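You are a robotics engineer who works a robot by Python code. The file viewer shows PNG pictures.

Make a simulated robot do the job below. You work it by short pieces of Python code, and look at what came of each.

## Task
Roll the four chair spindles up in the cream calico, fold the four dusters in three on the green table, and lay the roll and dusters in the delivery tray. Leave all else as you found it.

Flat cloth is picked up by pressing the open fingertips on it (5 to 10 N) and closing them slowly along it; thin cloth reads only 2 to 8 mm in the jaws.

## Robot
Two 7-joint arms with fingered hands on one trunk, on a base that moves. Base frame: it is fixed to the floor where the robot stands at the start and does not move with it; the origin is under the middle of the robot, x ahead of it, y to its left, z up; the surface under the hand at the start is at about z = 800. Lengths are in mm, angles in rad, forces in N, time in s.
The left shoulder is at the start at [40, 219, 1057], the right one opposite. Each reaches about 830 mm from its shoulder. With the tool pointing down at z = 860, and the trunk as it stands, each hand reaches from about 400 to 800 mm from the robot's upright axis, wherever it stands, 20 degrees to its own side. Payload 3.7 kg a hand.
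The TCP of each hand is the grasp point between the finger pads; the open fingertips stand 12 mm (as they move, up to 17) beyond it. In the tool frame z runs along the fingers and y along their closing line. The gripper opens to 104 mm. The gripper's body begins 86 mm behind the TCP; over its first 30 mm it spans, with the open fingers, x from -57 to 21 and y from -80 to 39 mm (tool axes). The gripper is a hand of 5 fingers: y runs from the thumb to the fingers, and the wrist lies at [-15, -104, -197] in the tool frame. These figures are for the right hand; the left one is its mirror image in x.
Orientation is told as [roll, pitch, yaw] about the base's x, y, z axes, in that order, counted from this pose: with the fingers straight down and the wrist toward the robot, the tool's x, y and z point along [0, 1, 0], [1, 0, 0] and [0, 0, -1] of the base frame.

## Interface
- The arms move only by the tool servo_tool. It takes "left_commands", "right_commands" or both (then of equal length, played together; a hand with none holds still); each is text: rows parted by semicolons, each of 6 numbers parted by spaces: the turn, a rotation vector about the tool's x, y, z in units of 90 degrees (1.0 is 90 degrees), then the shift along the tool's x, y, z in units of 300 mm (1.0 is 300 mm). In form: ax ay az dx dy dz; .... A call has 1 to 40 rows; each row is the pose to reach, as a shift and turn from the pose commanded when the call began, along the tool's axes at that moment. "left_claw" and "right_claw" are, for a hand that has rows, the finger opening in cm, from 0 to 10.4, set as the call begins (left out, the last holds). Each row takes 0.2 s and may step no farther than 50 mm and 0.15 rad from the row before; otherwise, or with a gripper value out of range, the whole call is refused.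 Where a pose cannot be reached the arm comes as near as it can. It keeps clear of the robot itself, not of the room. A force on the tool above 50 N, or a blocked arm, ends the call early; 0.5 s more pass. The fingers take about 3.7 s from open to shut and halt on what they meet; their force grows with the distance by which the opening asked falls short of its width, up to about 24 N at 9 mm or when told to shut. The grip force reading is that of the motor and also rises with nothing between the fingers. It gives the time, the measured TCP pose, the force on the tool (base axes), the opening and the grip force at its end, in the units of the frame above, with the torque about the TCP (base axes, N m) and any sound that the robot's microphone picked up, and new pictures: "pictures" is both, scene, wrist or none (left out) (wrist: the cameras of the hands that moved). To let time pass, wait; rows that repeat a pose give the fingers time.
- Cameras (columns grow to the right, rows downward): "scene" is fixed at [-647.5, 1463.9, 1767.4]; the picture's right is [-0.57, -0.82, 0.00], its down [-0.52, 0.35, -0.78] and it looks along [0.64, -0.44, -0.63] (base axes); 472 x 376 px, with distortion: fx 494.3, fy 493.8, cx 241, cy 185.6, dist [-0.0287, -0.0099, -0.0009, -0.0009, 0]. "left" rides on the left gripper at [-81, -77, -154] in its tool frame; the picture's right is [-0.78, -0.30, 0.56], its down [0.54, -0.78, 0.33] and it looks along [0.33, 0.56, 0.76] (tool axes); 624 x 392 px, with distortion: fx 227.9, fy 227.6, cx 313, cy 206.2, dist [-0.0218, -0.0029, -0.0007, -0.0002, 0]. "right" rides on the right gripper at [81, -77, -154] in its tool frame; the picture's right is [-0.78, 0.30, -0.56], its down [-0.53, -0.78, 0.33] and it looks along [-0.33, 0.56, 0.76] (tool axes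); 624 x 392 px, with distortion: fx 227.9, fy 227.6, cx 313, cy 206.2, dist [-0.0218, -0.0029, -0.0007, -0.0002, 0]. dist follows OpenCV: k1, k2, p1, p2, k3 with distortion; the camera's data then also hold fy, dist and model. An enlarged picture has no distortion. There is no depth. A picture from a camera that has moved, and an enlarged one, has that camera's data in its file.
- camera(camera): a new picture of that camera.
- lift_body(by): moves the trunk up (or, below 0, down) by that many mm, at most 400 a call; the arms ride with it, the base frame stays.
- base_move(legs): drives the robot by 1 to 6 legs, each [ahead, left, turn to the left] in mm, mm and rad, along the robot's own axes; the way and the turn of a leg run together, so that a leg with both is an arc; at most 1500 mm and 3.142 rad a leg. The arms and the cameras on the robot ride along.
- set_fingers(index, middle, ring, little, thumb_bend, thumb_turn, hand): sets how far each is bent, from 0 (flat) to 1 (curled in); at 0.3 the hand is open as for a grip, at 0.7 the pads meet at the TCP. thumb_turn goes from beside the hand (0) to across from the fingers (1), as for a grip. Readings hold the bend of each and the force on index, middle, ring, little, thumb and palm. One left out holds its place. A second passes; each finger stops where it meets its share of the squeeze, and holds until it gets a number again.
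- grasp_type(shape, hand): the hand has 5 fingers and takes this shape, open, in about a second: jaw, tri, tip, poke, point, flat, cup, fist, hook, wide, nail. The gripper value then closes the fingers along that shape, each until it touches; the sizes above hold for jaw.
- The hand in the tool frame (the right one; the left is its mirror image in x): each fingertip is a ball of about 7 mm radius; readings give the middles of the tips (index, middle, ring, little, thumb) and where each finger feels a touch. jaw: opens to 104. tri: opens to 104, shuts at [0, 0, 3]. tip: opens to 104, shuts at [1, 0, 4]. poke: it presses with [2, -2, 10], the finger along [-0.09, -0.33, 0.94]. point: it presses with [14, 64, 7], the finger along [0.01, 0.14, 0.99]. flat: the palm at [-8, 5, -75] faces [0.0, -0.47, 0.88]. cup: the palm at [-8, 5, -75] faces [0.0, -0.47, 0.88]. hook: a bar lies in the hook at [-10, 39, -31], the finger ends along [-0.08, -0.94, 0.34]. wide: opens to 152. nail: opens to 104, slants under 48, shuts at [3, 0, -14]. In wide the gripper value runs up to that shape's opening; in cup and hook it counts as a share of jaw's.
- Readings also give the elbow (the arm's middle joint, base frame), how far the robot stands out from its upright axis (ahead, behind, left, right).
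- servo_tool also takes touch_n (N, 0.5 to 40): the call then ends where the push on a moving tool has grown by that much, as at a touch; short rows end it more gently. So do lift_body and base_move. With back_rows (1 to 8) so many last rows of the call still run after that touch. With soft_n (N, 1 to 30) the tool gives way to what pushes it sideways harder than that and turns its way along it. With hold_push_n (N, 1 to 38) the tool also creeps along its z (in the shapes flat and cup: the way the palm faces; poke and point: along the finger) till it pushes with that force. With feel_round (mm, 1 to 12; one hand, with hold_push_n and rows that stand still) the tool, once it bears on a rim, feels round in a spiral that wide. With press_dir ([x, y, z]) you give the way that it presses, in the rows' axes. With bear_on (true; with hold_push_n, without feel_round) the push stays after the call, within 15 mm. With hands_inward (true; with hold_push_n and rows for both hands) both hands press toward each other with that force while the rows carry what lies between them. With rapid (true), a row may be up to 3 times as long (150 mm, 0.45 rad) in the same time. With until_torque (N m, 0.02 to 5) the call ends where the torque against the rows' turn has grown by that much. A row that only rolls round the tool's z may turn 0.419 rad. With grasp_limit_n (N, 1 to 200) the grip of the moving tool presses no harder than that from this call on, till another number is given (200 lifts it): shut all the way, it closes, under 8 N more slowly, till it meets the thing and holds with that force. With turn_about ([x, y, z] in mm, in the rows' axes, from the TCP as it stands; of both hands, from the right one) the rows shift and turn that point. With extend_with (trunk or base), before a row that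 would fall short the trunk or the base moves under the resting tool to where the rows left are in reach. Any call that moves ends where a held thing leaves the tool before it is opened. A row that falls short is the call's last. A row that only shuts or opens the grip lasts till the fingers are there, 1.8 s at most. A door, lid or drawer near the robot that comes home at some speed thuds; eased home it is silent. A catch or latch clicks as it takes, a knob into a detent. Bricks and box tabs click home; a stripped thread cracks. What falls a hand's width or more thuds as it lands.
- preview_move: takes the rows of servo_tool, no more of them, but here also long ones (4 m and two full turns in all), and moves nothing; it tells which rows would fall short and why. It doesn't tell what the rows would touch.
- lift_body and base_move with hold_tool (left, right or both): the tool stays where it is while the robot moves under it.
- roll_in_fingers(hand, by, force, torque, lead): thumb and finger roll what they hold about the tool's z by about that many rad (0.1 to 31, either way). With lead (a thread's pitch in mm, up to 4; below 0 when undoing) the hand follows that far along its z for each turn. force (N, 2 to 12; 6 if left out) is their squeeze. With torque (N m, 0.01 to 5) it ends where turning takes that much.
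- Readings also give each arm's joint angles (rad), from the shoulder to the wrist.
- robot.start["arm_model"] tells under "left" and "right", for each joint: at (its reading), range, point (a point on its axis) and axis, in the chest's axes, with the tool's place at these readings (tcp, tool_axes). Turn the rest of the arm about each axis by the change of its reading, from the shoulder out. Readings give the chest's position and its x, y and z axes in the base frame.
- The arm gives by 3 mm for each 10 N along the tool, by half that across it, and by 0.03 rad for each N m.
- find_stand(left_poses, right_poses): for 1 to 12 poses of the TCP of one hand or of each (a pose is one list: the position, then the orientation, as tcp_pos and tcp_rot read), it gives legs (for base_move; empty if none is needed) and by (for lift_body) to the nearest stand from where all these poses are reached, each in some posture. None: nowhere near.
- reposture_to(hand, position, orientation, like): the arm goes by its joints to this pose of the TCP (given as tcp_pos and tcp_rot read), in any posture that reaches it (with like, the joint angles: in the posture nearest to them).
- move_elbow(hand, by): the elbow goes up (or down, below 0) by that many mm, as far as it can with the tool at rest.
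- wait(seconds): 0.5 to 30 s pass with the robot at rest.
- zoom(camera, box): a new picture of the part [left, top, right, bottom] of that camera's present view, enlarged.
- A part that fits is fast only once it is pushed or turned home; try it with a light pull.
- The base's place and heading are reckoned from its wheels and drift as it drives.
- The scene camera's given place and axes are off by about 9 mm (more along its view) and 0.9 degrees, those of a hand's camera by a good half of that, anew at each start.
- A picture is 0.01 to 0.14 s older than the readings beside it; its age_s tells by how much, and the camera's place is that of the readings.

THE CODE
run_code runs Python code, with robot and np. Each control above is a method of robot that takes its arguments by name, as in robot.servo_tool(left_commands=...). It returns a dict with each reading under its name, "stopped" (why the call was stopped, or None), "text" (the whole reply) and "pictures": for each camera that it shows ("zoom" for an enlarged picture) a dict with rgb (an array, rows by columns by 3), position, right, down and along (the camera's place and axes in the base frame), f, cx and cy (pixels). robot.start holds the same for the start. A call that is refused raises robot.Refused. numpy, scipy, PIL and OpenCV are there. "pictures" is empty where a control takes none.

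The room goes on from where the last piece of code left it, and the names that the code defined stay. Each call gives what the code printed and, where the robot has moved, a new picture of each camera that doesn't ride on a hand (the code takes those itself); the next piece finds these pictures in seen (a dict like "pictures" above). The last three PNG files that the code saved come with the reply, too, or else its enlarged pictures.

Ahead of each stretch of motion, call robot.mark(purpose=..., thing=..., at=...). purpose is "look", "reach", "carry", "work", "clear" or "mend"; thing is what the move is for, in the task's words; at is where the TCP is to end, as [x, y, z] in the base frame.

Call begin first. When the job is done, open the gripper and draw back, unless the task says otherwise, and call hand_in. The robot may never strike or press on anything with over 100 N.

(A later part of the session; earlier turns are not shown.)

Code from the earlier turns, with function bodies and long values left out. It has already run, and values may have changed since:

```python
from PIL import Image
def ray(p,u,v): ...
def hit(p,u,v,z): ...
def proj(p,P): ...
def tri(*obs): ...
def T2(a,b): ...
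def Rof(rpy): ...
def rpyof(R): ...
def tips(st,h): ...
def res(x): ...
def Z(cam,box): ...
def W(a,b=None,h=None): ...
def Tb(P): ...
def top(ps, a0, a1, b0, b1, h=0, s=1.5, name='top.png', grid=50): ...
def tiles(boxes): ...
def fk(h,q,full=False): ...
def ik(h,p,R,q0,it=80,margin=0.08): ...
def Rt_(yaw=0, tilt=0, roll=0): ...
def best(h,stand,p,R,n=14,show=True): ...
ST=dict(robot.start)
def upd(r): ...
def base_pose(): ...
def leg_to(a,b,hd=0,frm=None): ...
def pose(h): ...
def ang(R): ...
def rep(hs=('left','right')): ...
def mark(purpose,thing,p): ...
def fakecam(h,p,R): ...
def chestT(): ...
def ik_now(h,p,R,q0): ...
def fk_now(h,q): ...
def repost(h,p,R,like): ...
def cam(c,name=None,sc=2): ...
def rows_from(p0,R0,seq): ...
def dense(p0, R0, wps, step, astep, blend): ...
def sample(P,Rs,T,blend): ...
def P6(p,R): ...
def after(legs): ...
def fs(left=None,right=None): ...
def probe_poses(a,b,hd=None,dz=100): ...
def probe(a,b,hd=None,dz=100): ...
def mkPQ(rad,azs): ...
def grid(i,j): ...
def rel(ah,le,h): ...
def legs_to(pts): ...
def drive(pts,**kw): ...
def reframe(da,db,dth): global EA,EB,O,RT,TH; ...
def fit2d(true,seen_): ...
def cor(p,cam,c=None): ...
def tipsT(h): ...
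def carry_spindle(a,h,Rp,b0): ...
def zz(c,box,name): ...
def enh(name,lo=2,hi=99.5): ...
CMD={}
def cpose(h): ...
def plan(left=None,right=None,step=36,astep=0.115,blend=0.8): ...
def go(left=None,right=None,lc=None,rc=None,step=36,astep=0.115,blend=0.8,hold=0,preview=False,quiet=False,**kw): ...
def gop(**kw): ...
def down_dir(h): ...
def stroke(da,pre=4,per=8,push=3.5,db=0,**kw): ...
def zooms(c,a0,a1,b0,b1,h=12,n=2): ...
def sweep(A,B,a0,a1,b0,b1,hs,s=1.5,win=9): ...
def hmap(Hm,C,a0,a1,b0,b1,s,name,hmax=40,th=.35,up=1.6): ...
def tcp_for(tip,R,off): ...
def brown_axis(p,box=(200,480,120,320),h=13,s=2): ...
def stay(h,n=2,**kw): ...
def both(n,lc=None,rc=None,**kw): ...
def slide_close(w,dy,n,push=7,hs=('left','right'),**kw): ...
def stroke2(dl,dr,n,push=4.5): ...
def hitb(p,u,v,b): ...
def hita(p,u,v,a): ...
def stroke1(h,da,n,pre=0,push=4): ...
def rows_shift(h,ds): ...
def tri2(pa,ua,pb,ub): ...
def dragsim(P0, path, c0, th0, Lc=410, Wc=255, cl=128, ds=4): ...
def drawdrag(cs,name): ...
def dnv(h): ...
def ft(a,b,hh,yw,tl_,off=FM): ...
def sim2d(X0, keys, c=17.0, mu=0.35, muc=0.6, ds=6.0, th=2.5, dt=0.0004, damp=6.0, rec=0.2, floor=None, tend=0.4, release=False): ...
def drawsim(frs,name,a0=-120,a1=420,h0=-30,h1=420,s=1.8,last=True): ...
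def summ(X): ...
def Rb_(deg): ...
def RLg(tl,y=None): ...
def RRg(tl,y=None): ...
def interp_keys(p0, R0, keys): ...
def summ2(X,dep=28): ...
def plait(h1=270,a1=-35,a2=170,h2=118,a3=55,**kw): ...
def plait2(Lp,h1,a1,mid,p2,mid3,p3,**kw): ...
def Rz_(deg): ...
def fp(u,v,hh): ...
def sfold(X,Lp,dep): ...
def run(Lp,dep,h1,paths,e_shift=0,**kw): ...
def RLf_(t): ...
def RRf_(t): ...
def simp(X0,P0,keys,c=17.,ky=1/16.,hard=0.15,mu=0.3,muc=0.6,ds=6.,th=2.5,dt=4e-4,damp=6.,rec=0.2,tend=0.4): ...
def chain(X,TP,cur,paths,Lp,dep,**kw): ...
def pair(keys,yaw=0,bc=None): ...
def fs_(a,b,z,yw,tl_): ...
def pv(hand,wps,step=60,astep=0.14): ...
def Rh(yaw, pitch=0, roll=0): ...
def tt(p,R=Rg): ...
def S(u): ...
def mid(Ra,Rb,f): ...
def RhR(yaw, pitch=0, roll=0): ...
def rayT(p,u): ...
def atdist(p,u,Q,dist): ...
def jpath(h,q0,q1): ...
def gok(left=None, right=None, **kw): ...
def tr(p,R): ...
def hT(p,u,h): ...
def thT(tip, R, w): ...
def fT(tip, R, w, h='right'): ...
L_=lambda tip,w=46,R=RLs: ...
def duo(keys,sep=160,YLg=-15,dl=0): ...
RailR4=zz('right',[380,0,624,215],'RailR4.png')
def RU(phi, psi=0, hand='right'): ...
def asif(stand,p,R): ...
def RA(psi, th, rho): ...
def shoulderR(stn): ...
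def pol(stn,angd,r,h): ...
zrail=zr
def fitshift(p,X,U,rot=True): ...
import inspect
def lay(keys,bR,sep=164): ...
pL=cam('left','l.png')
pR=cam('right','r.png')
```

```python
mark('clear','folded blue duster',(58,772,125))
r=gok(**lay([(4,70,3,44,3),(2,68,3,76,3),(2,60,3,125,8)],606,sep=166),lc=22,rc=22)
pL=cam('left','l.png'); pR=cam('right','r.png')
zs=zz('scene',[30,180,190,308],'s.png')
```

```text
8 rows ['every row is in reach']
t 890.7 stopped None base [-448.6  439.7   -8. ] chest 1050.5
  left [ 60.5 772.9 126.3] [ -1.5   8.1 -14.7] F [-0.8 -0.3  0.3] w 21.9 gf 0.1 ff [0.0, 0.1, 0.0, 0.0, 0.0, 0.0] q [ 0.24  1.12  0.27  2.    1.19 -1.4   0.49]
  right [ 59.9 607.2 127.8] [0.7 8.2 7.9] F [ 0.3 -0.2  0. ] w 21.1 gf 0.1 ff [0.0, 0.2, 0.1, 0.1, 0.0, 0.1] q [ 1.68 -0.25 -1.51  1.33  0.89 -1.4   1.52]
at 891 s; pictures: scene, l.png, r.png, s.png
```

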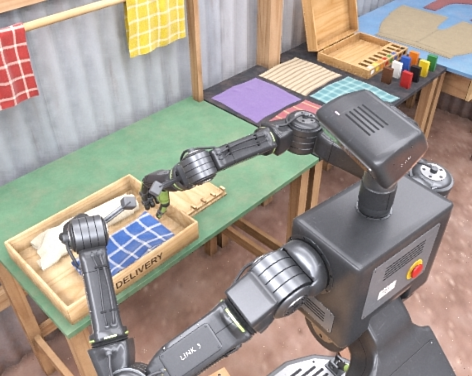

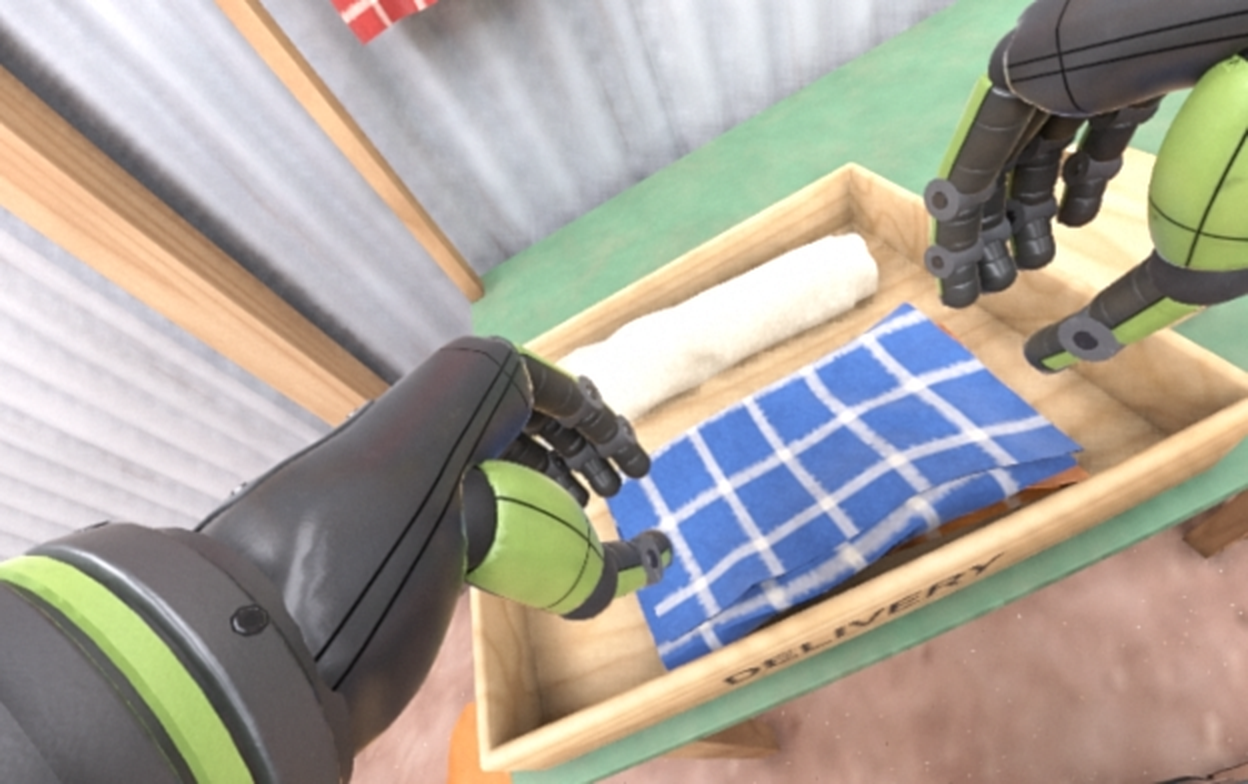

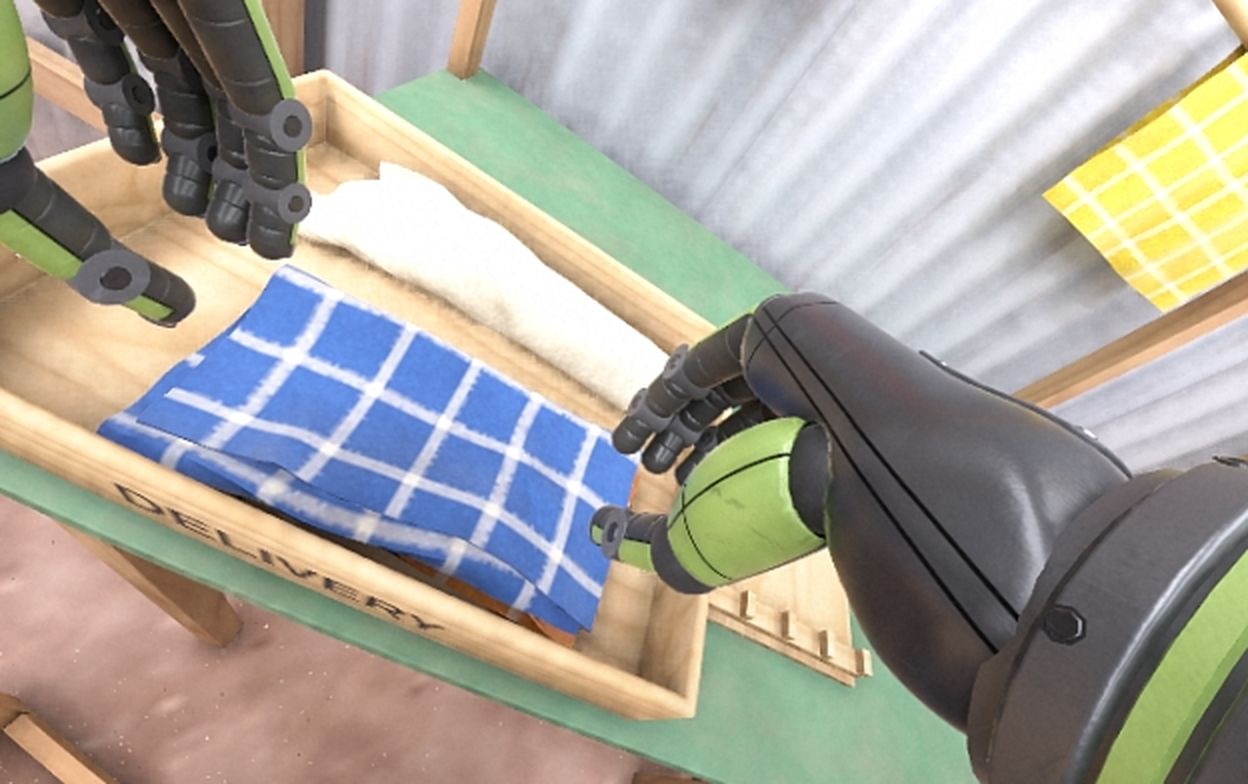

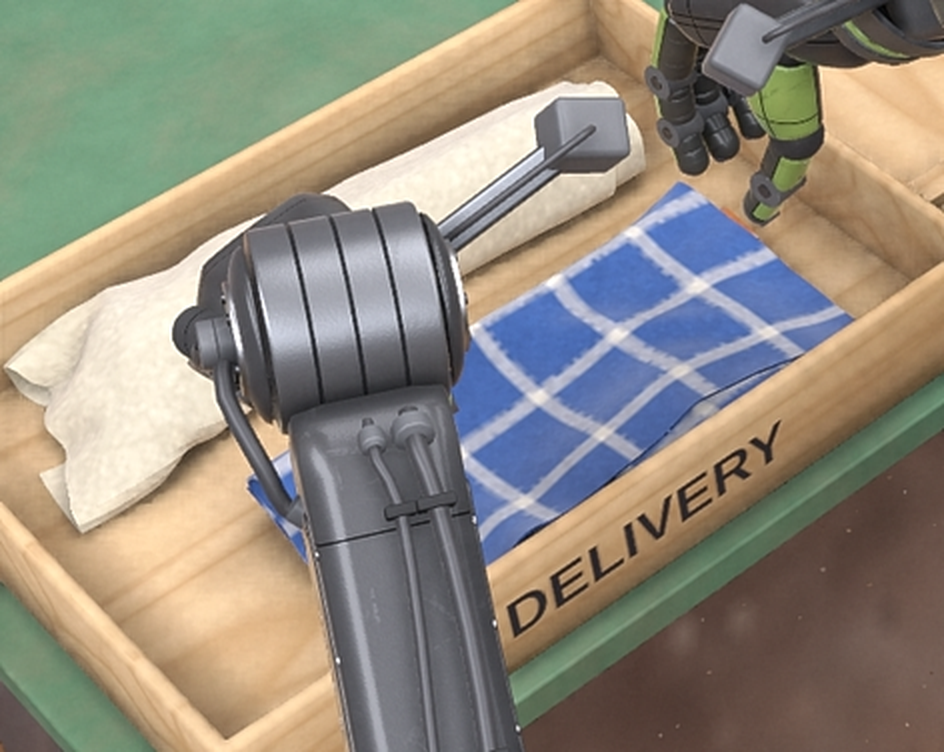

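```python
stn=(-452,439,72); home=(-445,440,-8.7)
print(shoulderR(stn))
RBy=RA(-10,12,180)
pathY=[(pol(stn,62,570,255),RA(58,-10,55)),(pol(stn,26,640,275),RA(24,5,125)),((466,283,250),RBy),((545,268,263),RBy),((545,268,291),RBy)]
pp=[asif(stn,p,R) for p,R in pathY]
for p,R in pp: print(np.round(p))
print(pv('right',[((80,500,250),RA(5,15,25))]+pp[:1]))
print(pv('right',[((80,500,250),RA(5,15,25))]+pp,step=100,astep=0.25))
```

```text
[-231.35794316  409.36753888]
[102.  41. 255.]
[ -64. -301.  275.]
[-444. -491.  250.]
[-445. -572.  263.]
[-445. -572.  291.]
18 rows every row is in reach
24 rows every row is in reach
at 891 s; pictures: scene
```

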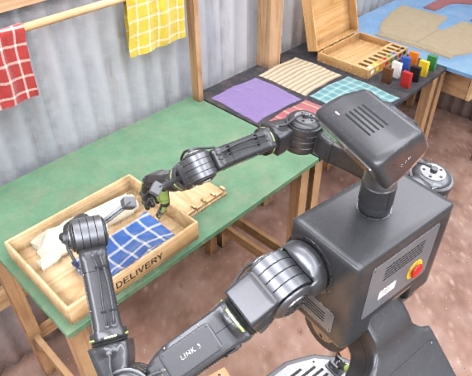

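```python
print([ (k,v) for k,v in ST.items() if 'stand' in k or 'out' in k])
zf=zz('scene',[130,190,400,376],'s.png')
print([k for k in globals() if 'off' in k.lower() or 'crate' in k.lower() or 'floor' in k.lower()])
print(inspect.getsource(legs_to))
top([zf],-700,300,0,1000,h=-798,s=0.9,name='t.png',grid=100);
```

```text
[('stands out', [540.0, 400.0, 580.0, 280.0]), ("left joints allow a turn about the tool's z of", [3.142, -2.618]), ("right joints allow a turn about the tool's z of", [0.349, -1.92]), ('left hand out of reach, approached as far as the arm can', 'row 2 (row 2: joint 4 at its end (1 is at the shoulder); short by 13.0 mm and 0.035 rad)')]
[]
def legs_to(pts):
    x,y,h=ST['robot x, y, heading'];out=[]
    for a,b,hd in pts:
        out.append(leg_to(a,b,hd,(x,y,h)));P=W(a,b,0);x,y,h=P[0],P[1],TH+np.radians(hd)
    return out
at 891 s; pictures: s.png, t.png
```

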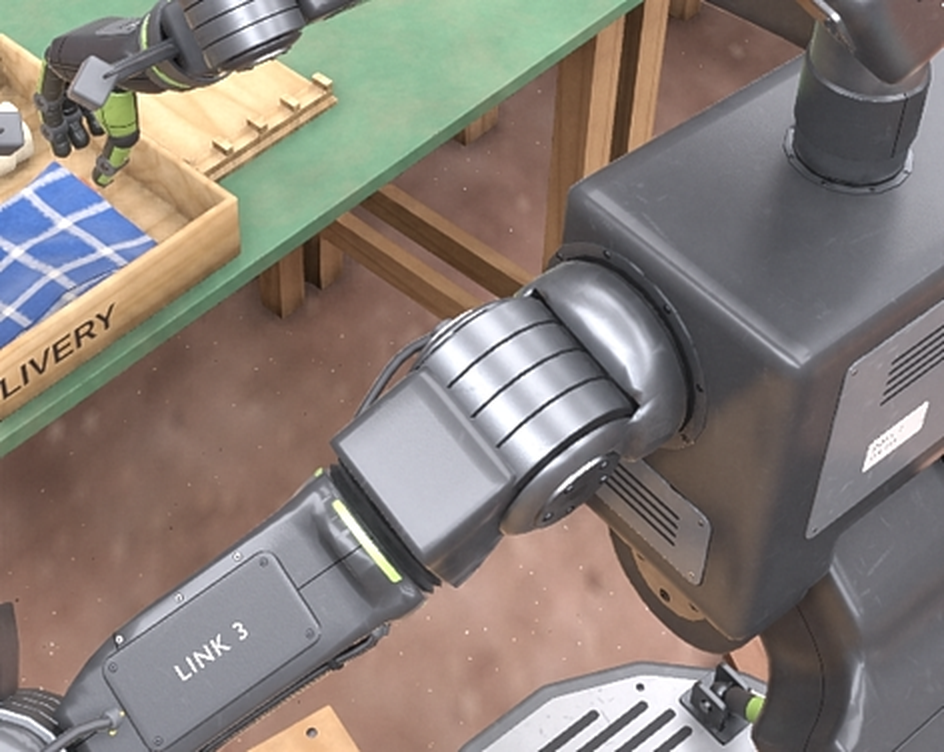

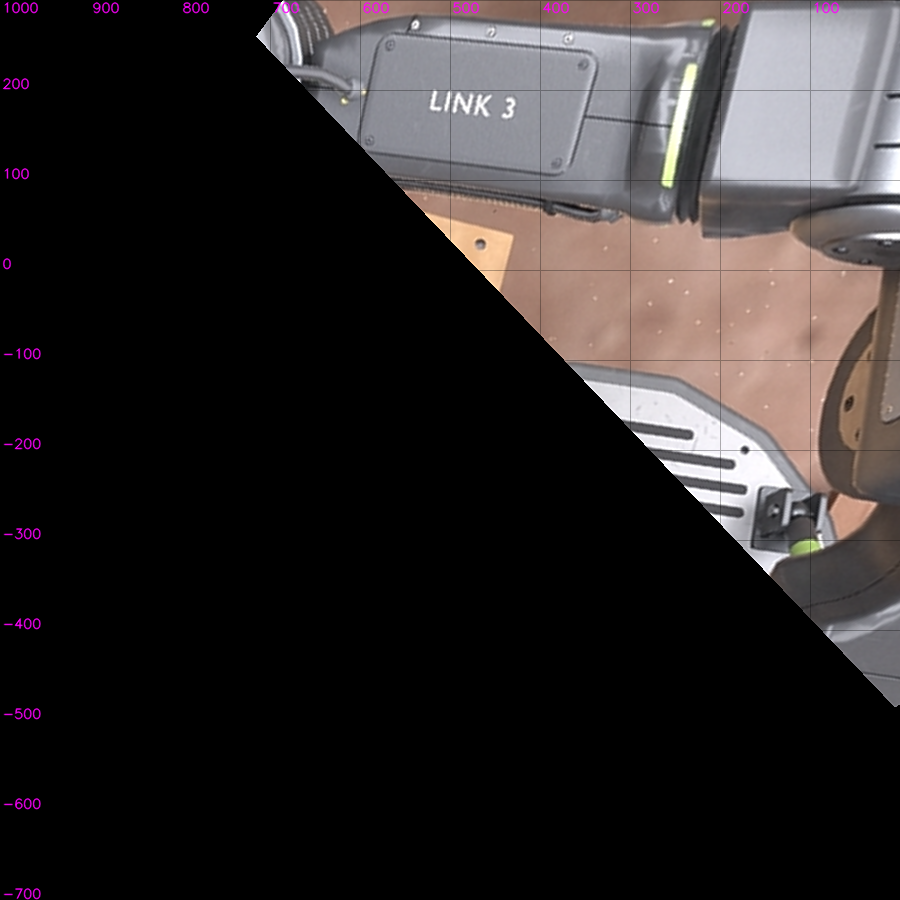

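```python
mark('reach','yellow duster',(102,41,255))
r=gok(left=[(4,(80,775,230),Rt_(0,28)),(12,(105,780,310),Rt_(10,45))],right=[(4,(80,500,250),RA(5,15,25)),(12,)+pp[0]],rc=40)
if r is not None and not r['stopped']:
    mark('reach','yellow duster',pol(stn,62,570,255))
    r=drive([(-500,440,-8.7),(-500,440,72),(-455,440,72)]); CMD.clear(); rep()
```

```text
22 rows ['every row is in reach']
t 896.2 stopped None base [-448.6  439.7   -8. ] chest 1050.1
  left [102.1 780.1 311.3] [ 9.9 45.2  0.3] F [ 0.9 -0.2  2.2] w 21.9 gf 0.1 ff [0.1, 0.0, 0.0, 0.0, 0.0, 0.0] q [ 0.76  1.2  -0.09  2.2   0.56 -1.38  0.78]
  right [102.   42.6 255. ] [ 30.7  24.7 -62.5] F [0.6 1.1 1.7] w 38.2 gf 0.1 ff [0.0, 0.0, 0.1, 0.0, 0.0, 0.1] q [ 2.13  1.07 -2.06  2.04  0.26 -1.    0.7 ]
drive 5.4 s None [-452.   441.9   70.2]
t 901.6 stopped None base [-452.   441.9   70.2] chest 1050.2
  left [-671.4 1048.4  311.7] [87.8 45.2  0.4] F [0.7 0.8 2.3] w 21.9 gf 0.0 ff [0.0, 0.1, 0.0, 0.0, 0.0, 0.0] q [ 0.76  1.2  -0.09  2.2   0.56 -1.38  0.78]
  right [ 50.4 896.1 254.4] [108.7  24.7 -62.4] F [-0.3  0.5  1.6] w 38.2 gf 0.0 ff [0.0, 0.0, 0.0, 0.0, 0.1, 0.0] q [ 2.13  1.07 -2.06  2.03  0.26 -1.    0.7 ]
at 902 s; pictures: scene
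```

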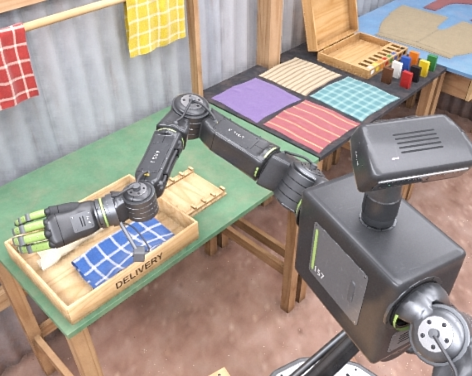

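```python
stn=tuple(base_pose())
mark('reach','yellow duster',(466,283,250))
r=gok(right=[(11,pol(stn,26,640,275),RA(24,5,125)),(10,(466,283,250),RBy)])
pR=cam('right','r.png')
zs=zz('scene',[110,0,230,96],'s.png')
```

```text
21 rows ['every row is in reach']
t 907.0 stopped None base [-452.1  441.8   70.3] chest 1049.7
  right [465.2 283.8 250.1] [  -9.8  -50.1 -179.8] F [-2.9  4.7  0.8] w 38.2 gf 0.1 ff [0.0, 0.0, 0.0, 0.0, 0.0, 0.0] q [ 2.01  2.06 -1.86  1.39 -0.22 -0.75 -1.61]
at 907 s; pictures: scene, r.png, s.png
```

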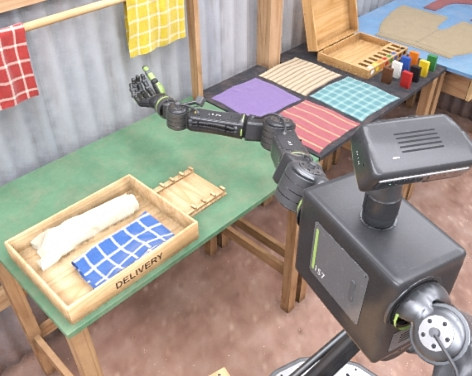

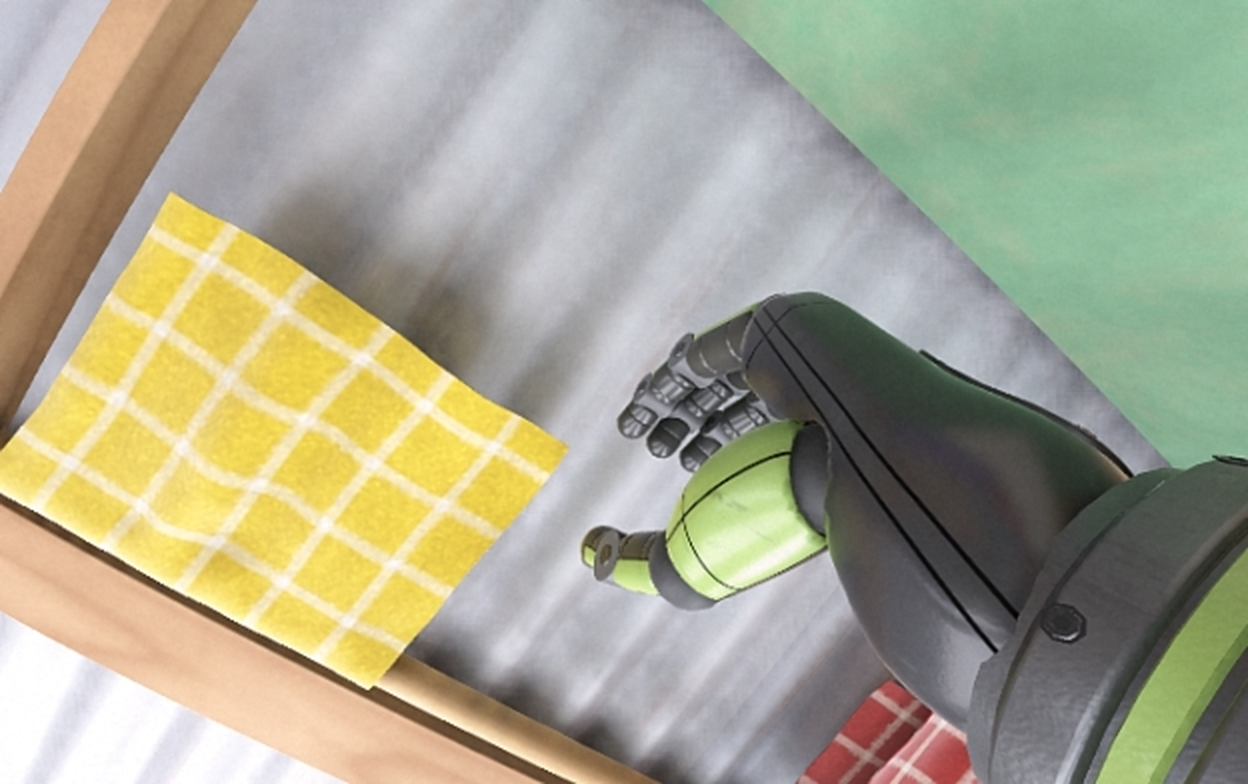

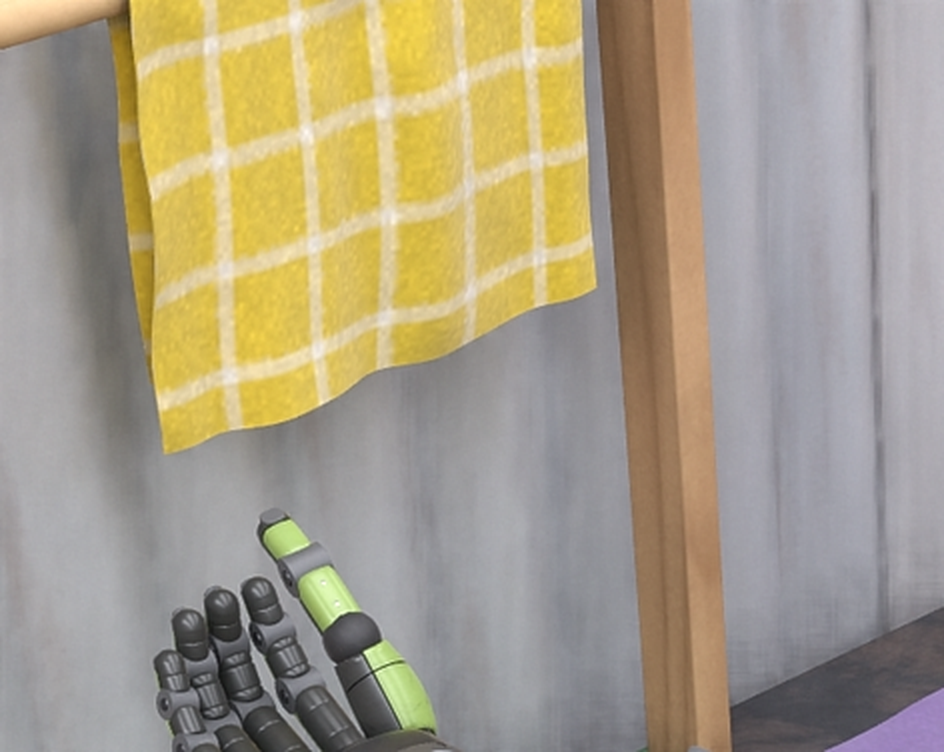

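```python
Image.fromarray(np.vstack([RailR4['rgb'],zrail['rgb']])).resize((1248,1552),Image.LANCZOS).save('u.png')
for a in (540,547,554):
    print(a,[hita(pR,u/2,v/2,a).round(0).tolist() for u,v in ((497,447),(567,447),(208,260),(170,192),(342,623),(68,463))])
print('scene',[hita(zs,u/2,v/2,547).round(0).tolist() for u,v in ((229,377),(165,453),(539,257),(596,287))])
```

```text
540 [[540.0, 231.0, 287.0], [540.0, 262.0, 266.0], [540.0, 62.0, 289.0], [540.0, 31.0, 271.0], [540.0, 216.0, 422.0], [540.0, 54.0, 421.0]]
547 [[547.0, 231.0, 289.0], [547.0, 263.0, 267.0], [547.0, 57.0, 291.0], [547.0, 26.0, 273.0], [547.0, 216.0, 428.0], [547.0, 49.0, 426.0]]
554 [[554.0, 231.0, 291.0], [554.0, 264.0, 269.0], [554.0, 52.0, 293.0], [554.0, 20.0, 274.0], [554.0, 215.0, 434.0], [554.0, 44.0, 432.0]]
scene [[547.0, 272.0, 304.0], [547.0, 308.0, 282.0], [547.0, 105.0, 305.0], [547.0, 74.0, 282.0]]
at 907 s; pictures: u.png
```

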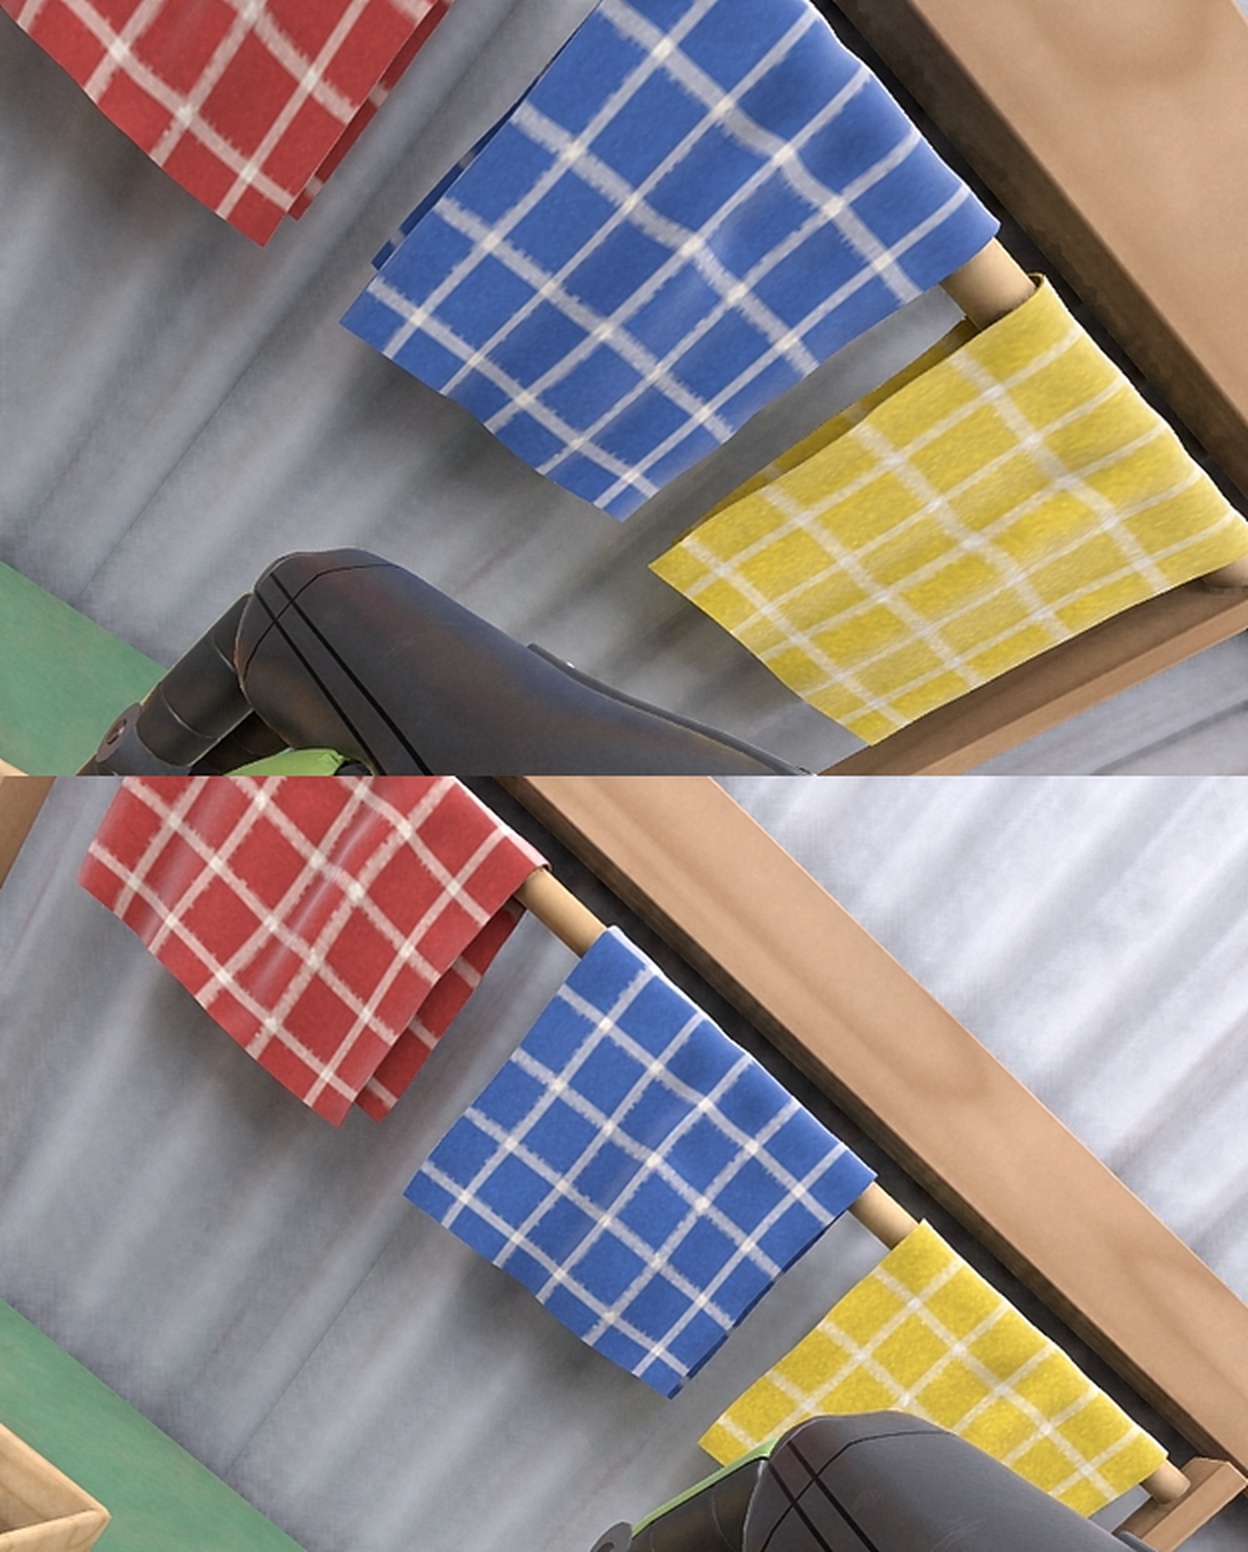

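```python
A_=[(649,566),(722,571),(803,519),(891,461),(993,394),(1031,440),(1060,482),(1107,522),(1141,558),(936,505)]
B_=[(698,667),(746,667),(803,626),(860,579),(915,528),(958,573),(1000,612),(1046,653),(1087,693),(905,622)]
U_=np.array([(567,447),(497,447),(444,505),(392,565),(345,623),(283,582),(217,541),(142,510),(70,463),(326,523)])/2
XY=[]
for a_,b_ in zip(A_,B_):
    x,e=tri2(RailR4,a_,zrail,b_);XY.append(x);print(x,e)
XY=np.array(XY,float)
x,res,tf=fitshift(pR,XY,U_);print(x.round(1),res.T);print(tf(XY[:2]).round(1))
x,res,tf=fitshift(pR,XY,U_,rot=False);print(x.round(1),res.T);print(tf(XY[:2]).round(1))
```

```text
[553. 299. 268.] 1.1
[536. 276. 289.] 1.4
[544. 265. 333.] 1.3
[549. 257. 378.] 0.3
[549. 252. 423.] 0.0
[551. 210. 422.] 1.3
[556. 170. 421.] 0.8
[554. 128. 422.] 1.0
[557.  87. 423.] 2.4
[547. 215. 377.] 0.5
[ -5.  -36.2   1.4  -2.7] [[-1.5  4.8  1.5  0.9 -0.3 -2.2  0.4 -0.8  0.4 -0.7]
 [ 0.3  8.3  3.6 -0.6 -1.6 -0.3 -0.3 -3.2 -0.3  1.8]]
[[551.9 262.5 269.4]
 [533.9 240.4 290.4]]
[ -9.6 -36.2  -1.4  -0. ] [[-0.1  4.8  1.  -0.1 -1.7 -3.3  0.1  0.1  3.  -1.7]
 [ 0.1  7.7  3.8  0.2 -0.2 -0.2 -1.3 -5.  -2.6  1.3]]
[[543.4 262.8 266.6]
 [526.4 239.8 287.6]]
at 907 s; pictures: none, as the robot has not moved
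```

```python
RBy=RA(-12,12,180)
mark('reach','yellow duster',(542,231,289))
r=gok(right=[(3,(542,231,261),RBy),(3,(542,231,289),RBy)])
print(tipsT('right').round(0))
pR=cam('right','r.png')
zs=zz('scene',[110,10,200,82],'s.png')
```

```text
6 rows ['every row is in reach']
t 909.3 stopped None base [-452.1  441.8   70.3] chest 1051.0
  right [541.9 231.6 289.3] [ -11.4  -49.9 -179.6] F [-3.2  4.6  1. ] w 38.2 gf 0.1 ff [0.0, 0.1, 0.0, 0.0, 0.0, 0.0] q [ 2.01  1.82 -1.79  0.81 -0.18 -0.42 -1.64]
[[560. 222. 271.]
 [564. 239. 272.]
 [566. 255. 268.]
 [560. 270. 260.]
 [527. 235. 312.]]
at 909 s; pictures: scene, r.png, s.png
```

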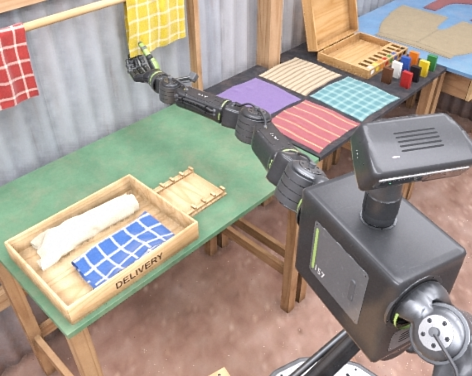

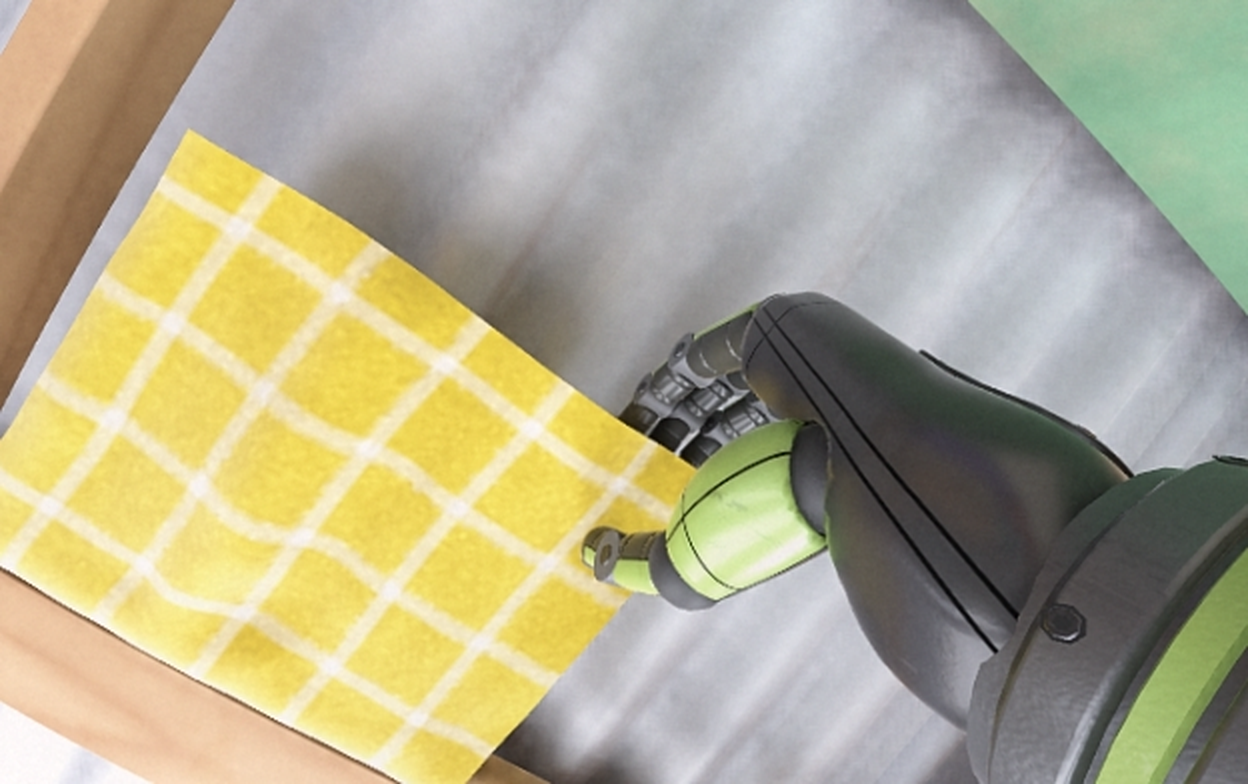

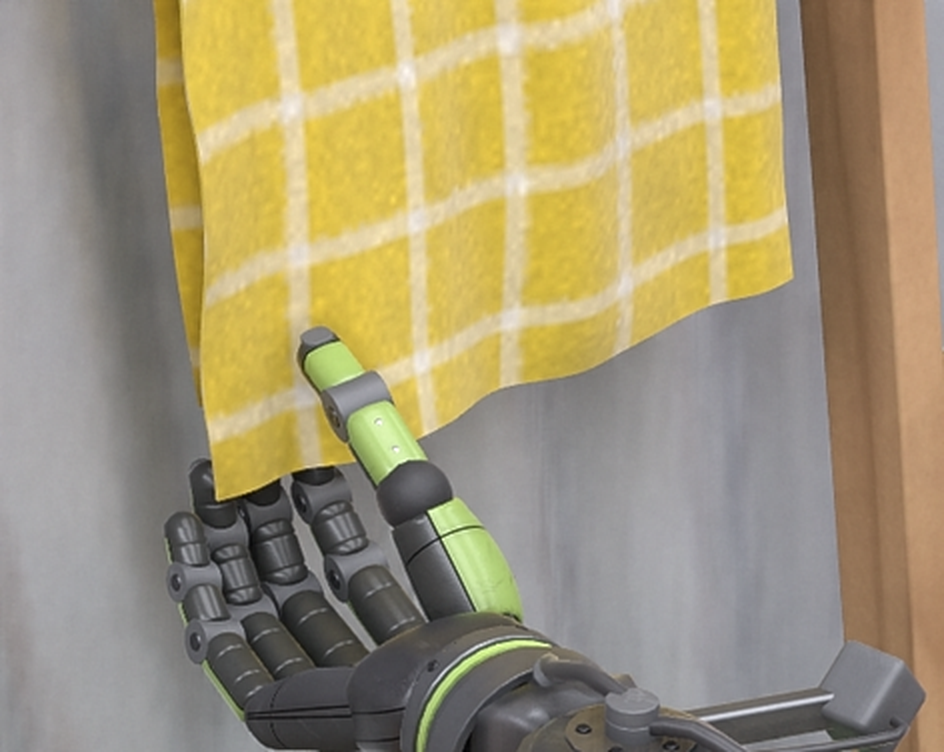

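```python
r=gok(right=[(3,(543,231,291),RBy),(6,(543,231,291),RBy)],rc=0,grasp_limit_n=12)
print(tipsT('right').round(0))
pR=cam('right','r.png')
zs=zz('scene',[110,10,200,82],'s.png')
```

```text
9 rows ['every row is in reach']
t 913.1 stopped None base [-452.1  441.8   70.3] chest 1051.0
  right [542.2 231.6 290.9] [ -11.4  -49.9 -179.6] F [-3.2  4.4  1.1] w 0.0 gf 11.3 ff [0.1, 0.0, 0.1, 0.0, 0.0, 0.0] q [ 2.01  1.82 -1.78  0.81 -0.17 -0.42 -1.65]
[[549. 224. 289.]
 [552. 241. 290.]
 [549. 259. 291.]
 [544. 274. 282.]
 [542. 231. 298.]]
at 913 s; pictures: scene, r.png, s.png
```

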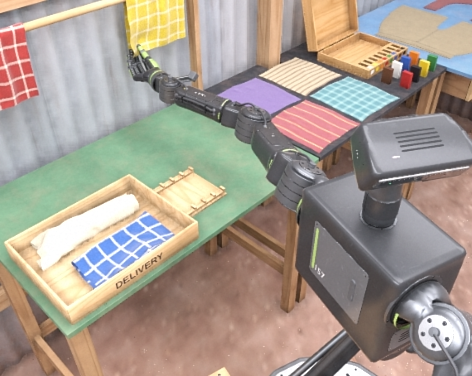

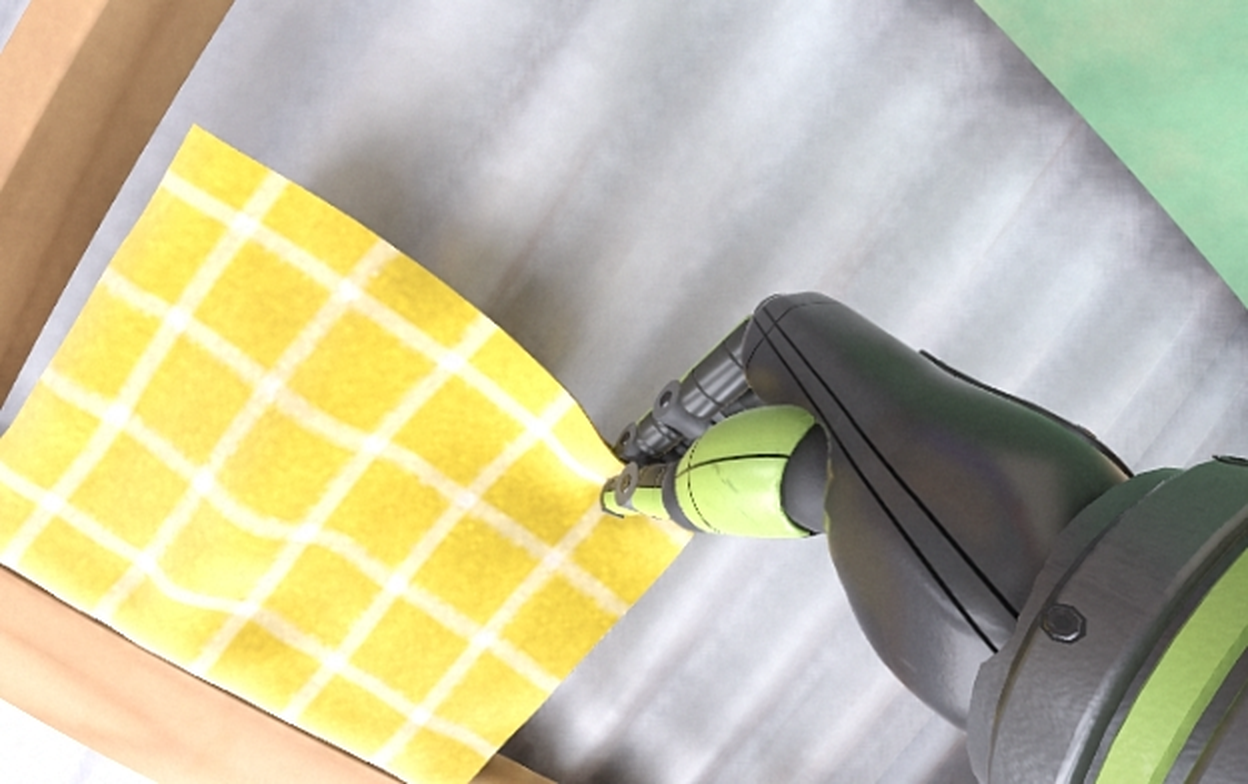

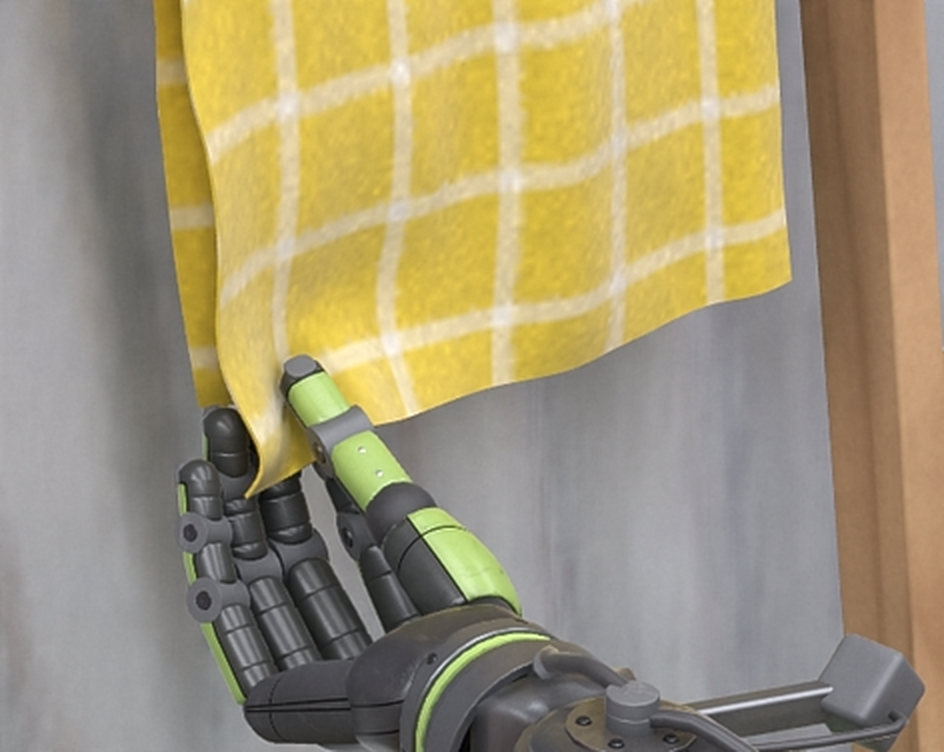

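```python
pe,Re=asif(home,(140,300,520),RA(-3,0,60))
mark('carry','yellow duster',(270,400,535))
r=gok(right=[(4,(435,232,360),RA(-12,12,168)),(7,(325,262,470),RA(-10,10,115)),(7,(272,400,535),RA(4,2,60))])
pR=cam('right','r.png')
```

```text
19 rows ['every row is in reach']
t 918.1 stopped None base [-452.1  441.8   70.3] chest 1050.1
  right [271.7 400.1 534.8] [ 63.2  27.4 -76.9] F [-2.3  2.8 -0.1] w 0.0 gf 11.8 ff [0.1, 0.0, 0.0, 0.0, 0.0, 0.1] q [ 2.28  1.62 -0.98  1.83  0.52 -1.5  -0.7 ]
at 918 s; pictures: scene, r.png
```

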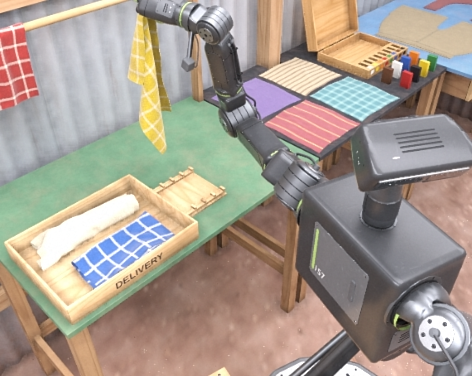

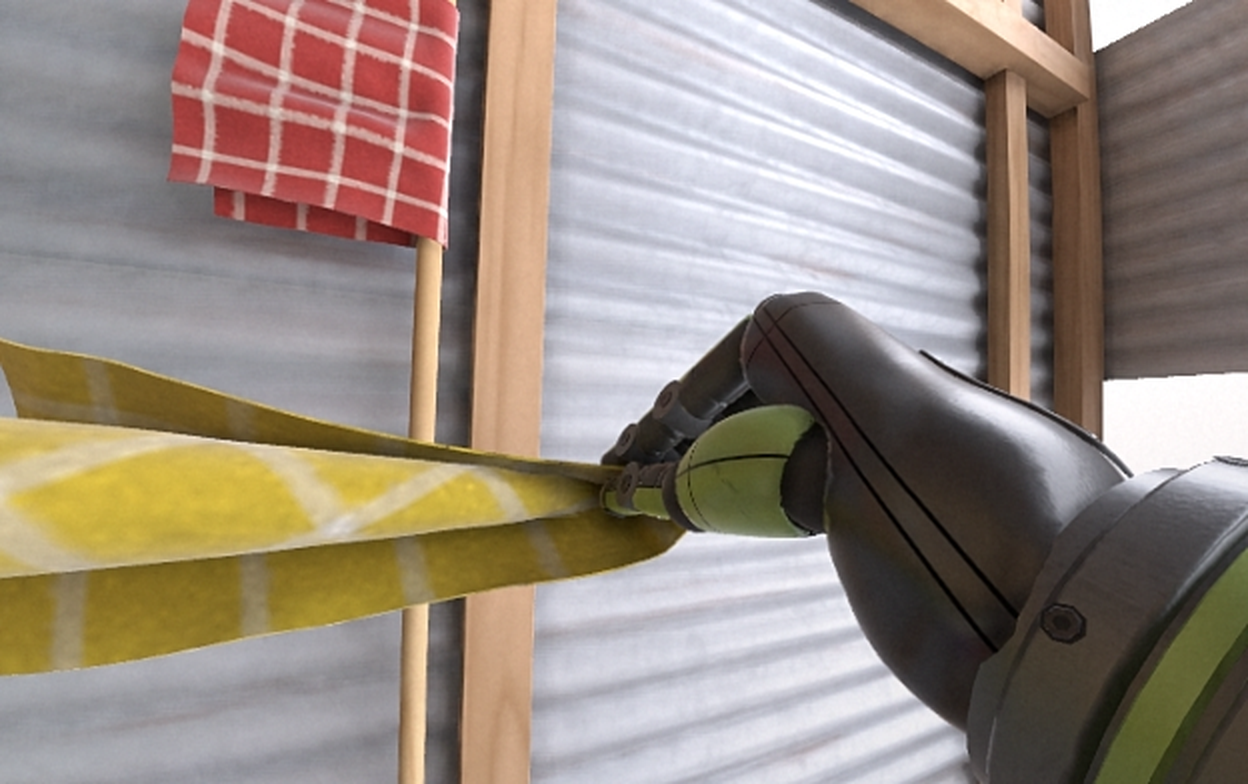

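```python
redV1=pR
mark('carry','yellow duster',pe)
r=gok(right=[(6,pol(stn,28,535,535),RA(26,1,60)),(6,pol(stn,52,560,530),RA(48,0,60)),(6,pe,Re)])
if r is not None and not r['stopped']:
    mark('carry','yellow duster',(140,300,520))
    r=drive([(-502,440,72),(-502,440,-8.7),(-447,440,-8.7)]); CMD.clear(); rep()
pL=cam('left','l.png'); pR=cam('right','r.png')
zs=zz('scene',[160,10,280,160],'s.png')
```

```text
20 rows ['every row is in reach']
t 924.0 stopped None base [-452.1  441.8   70.3] chest 1050.4
  right [-205.6  988.9  520.5] [134.6  26.  -74.8] F [-0.4  1.1  2.2] w 0.0 gf 12.4 ff [0.1, 0.0, 0.1, 0.0, 0.0, 0.0] q [ 2.02  0.4  -1.22  1.56  0.62 -1.13  0.01]
drive 5.7 s None [-451.3  438.7   -6.8]
t 929.7 stopped None base [-451.3  438.7   -6.8] chest 1050.2
  left [ 93.5 789.9 311.1] [11.1 45.2  0.2] F [ 0.8 -0.6  2.3] w 21.9 gf 0.0 ff [0.0, 0.1, 0.0, 0.0, 0.0, 0.0] q [ 0.76  1.2  -0.09  2.2   0.56 -1.38  0.79]
  right [141.3 320.1 519.9] [ 57.7  26.  -74.8] F [0.8 0.6 2.4] w 0.0 gf 11.6 ff [0.0, 0.0, 0.0, 0.0, 0.0, 0.0] q [ 2.02  0.4  -1.22  1.56  0.62 -1.13  0.01]
at 932 s; pictures: scene, l.png, r.png, s.png
```

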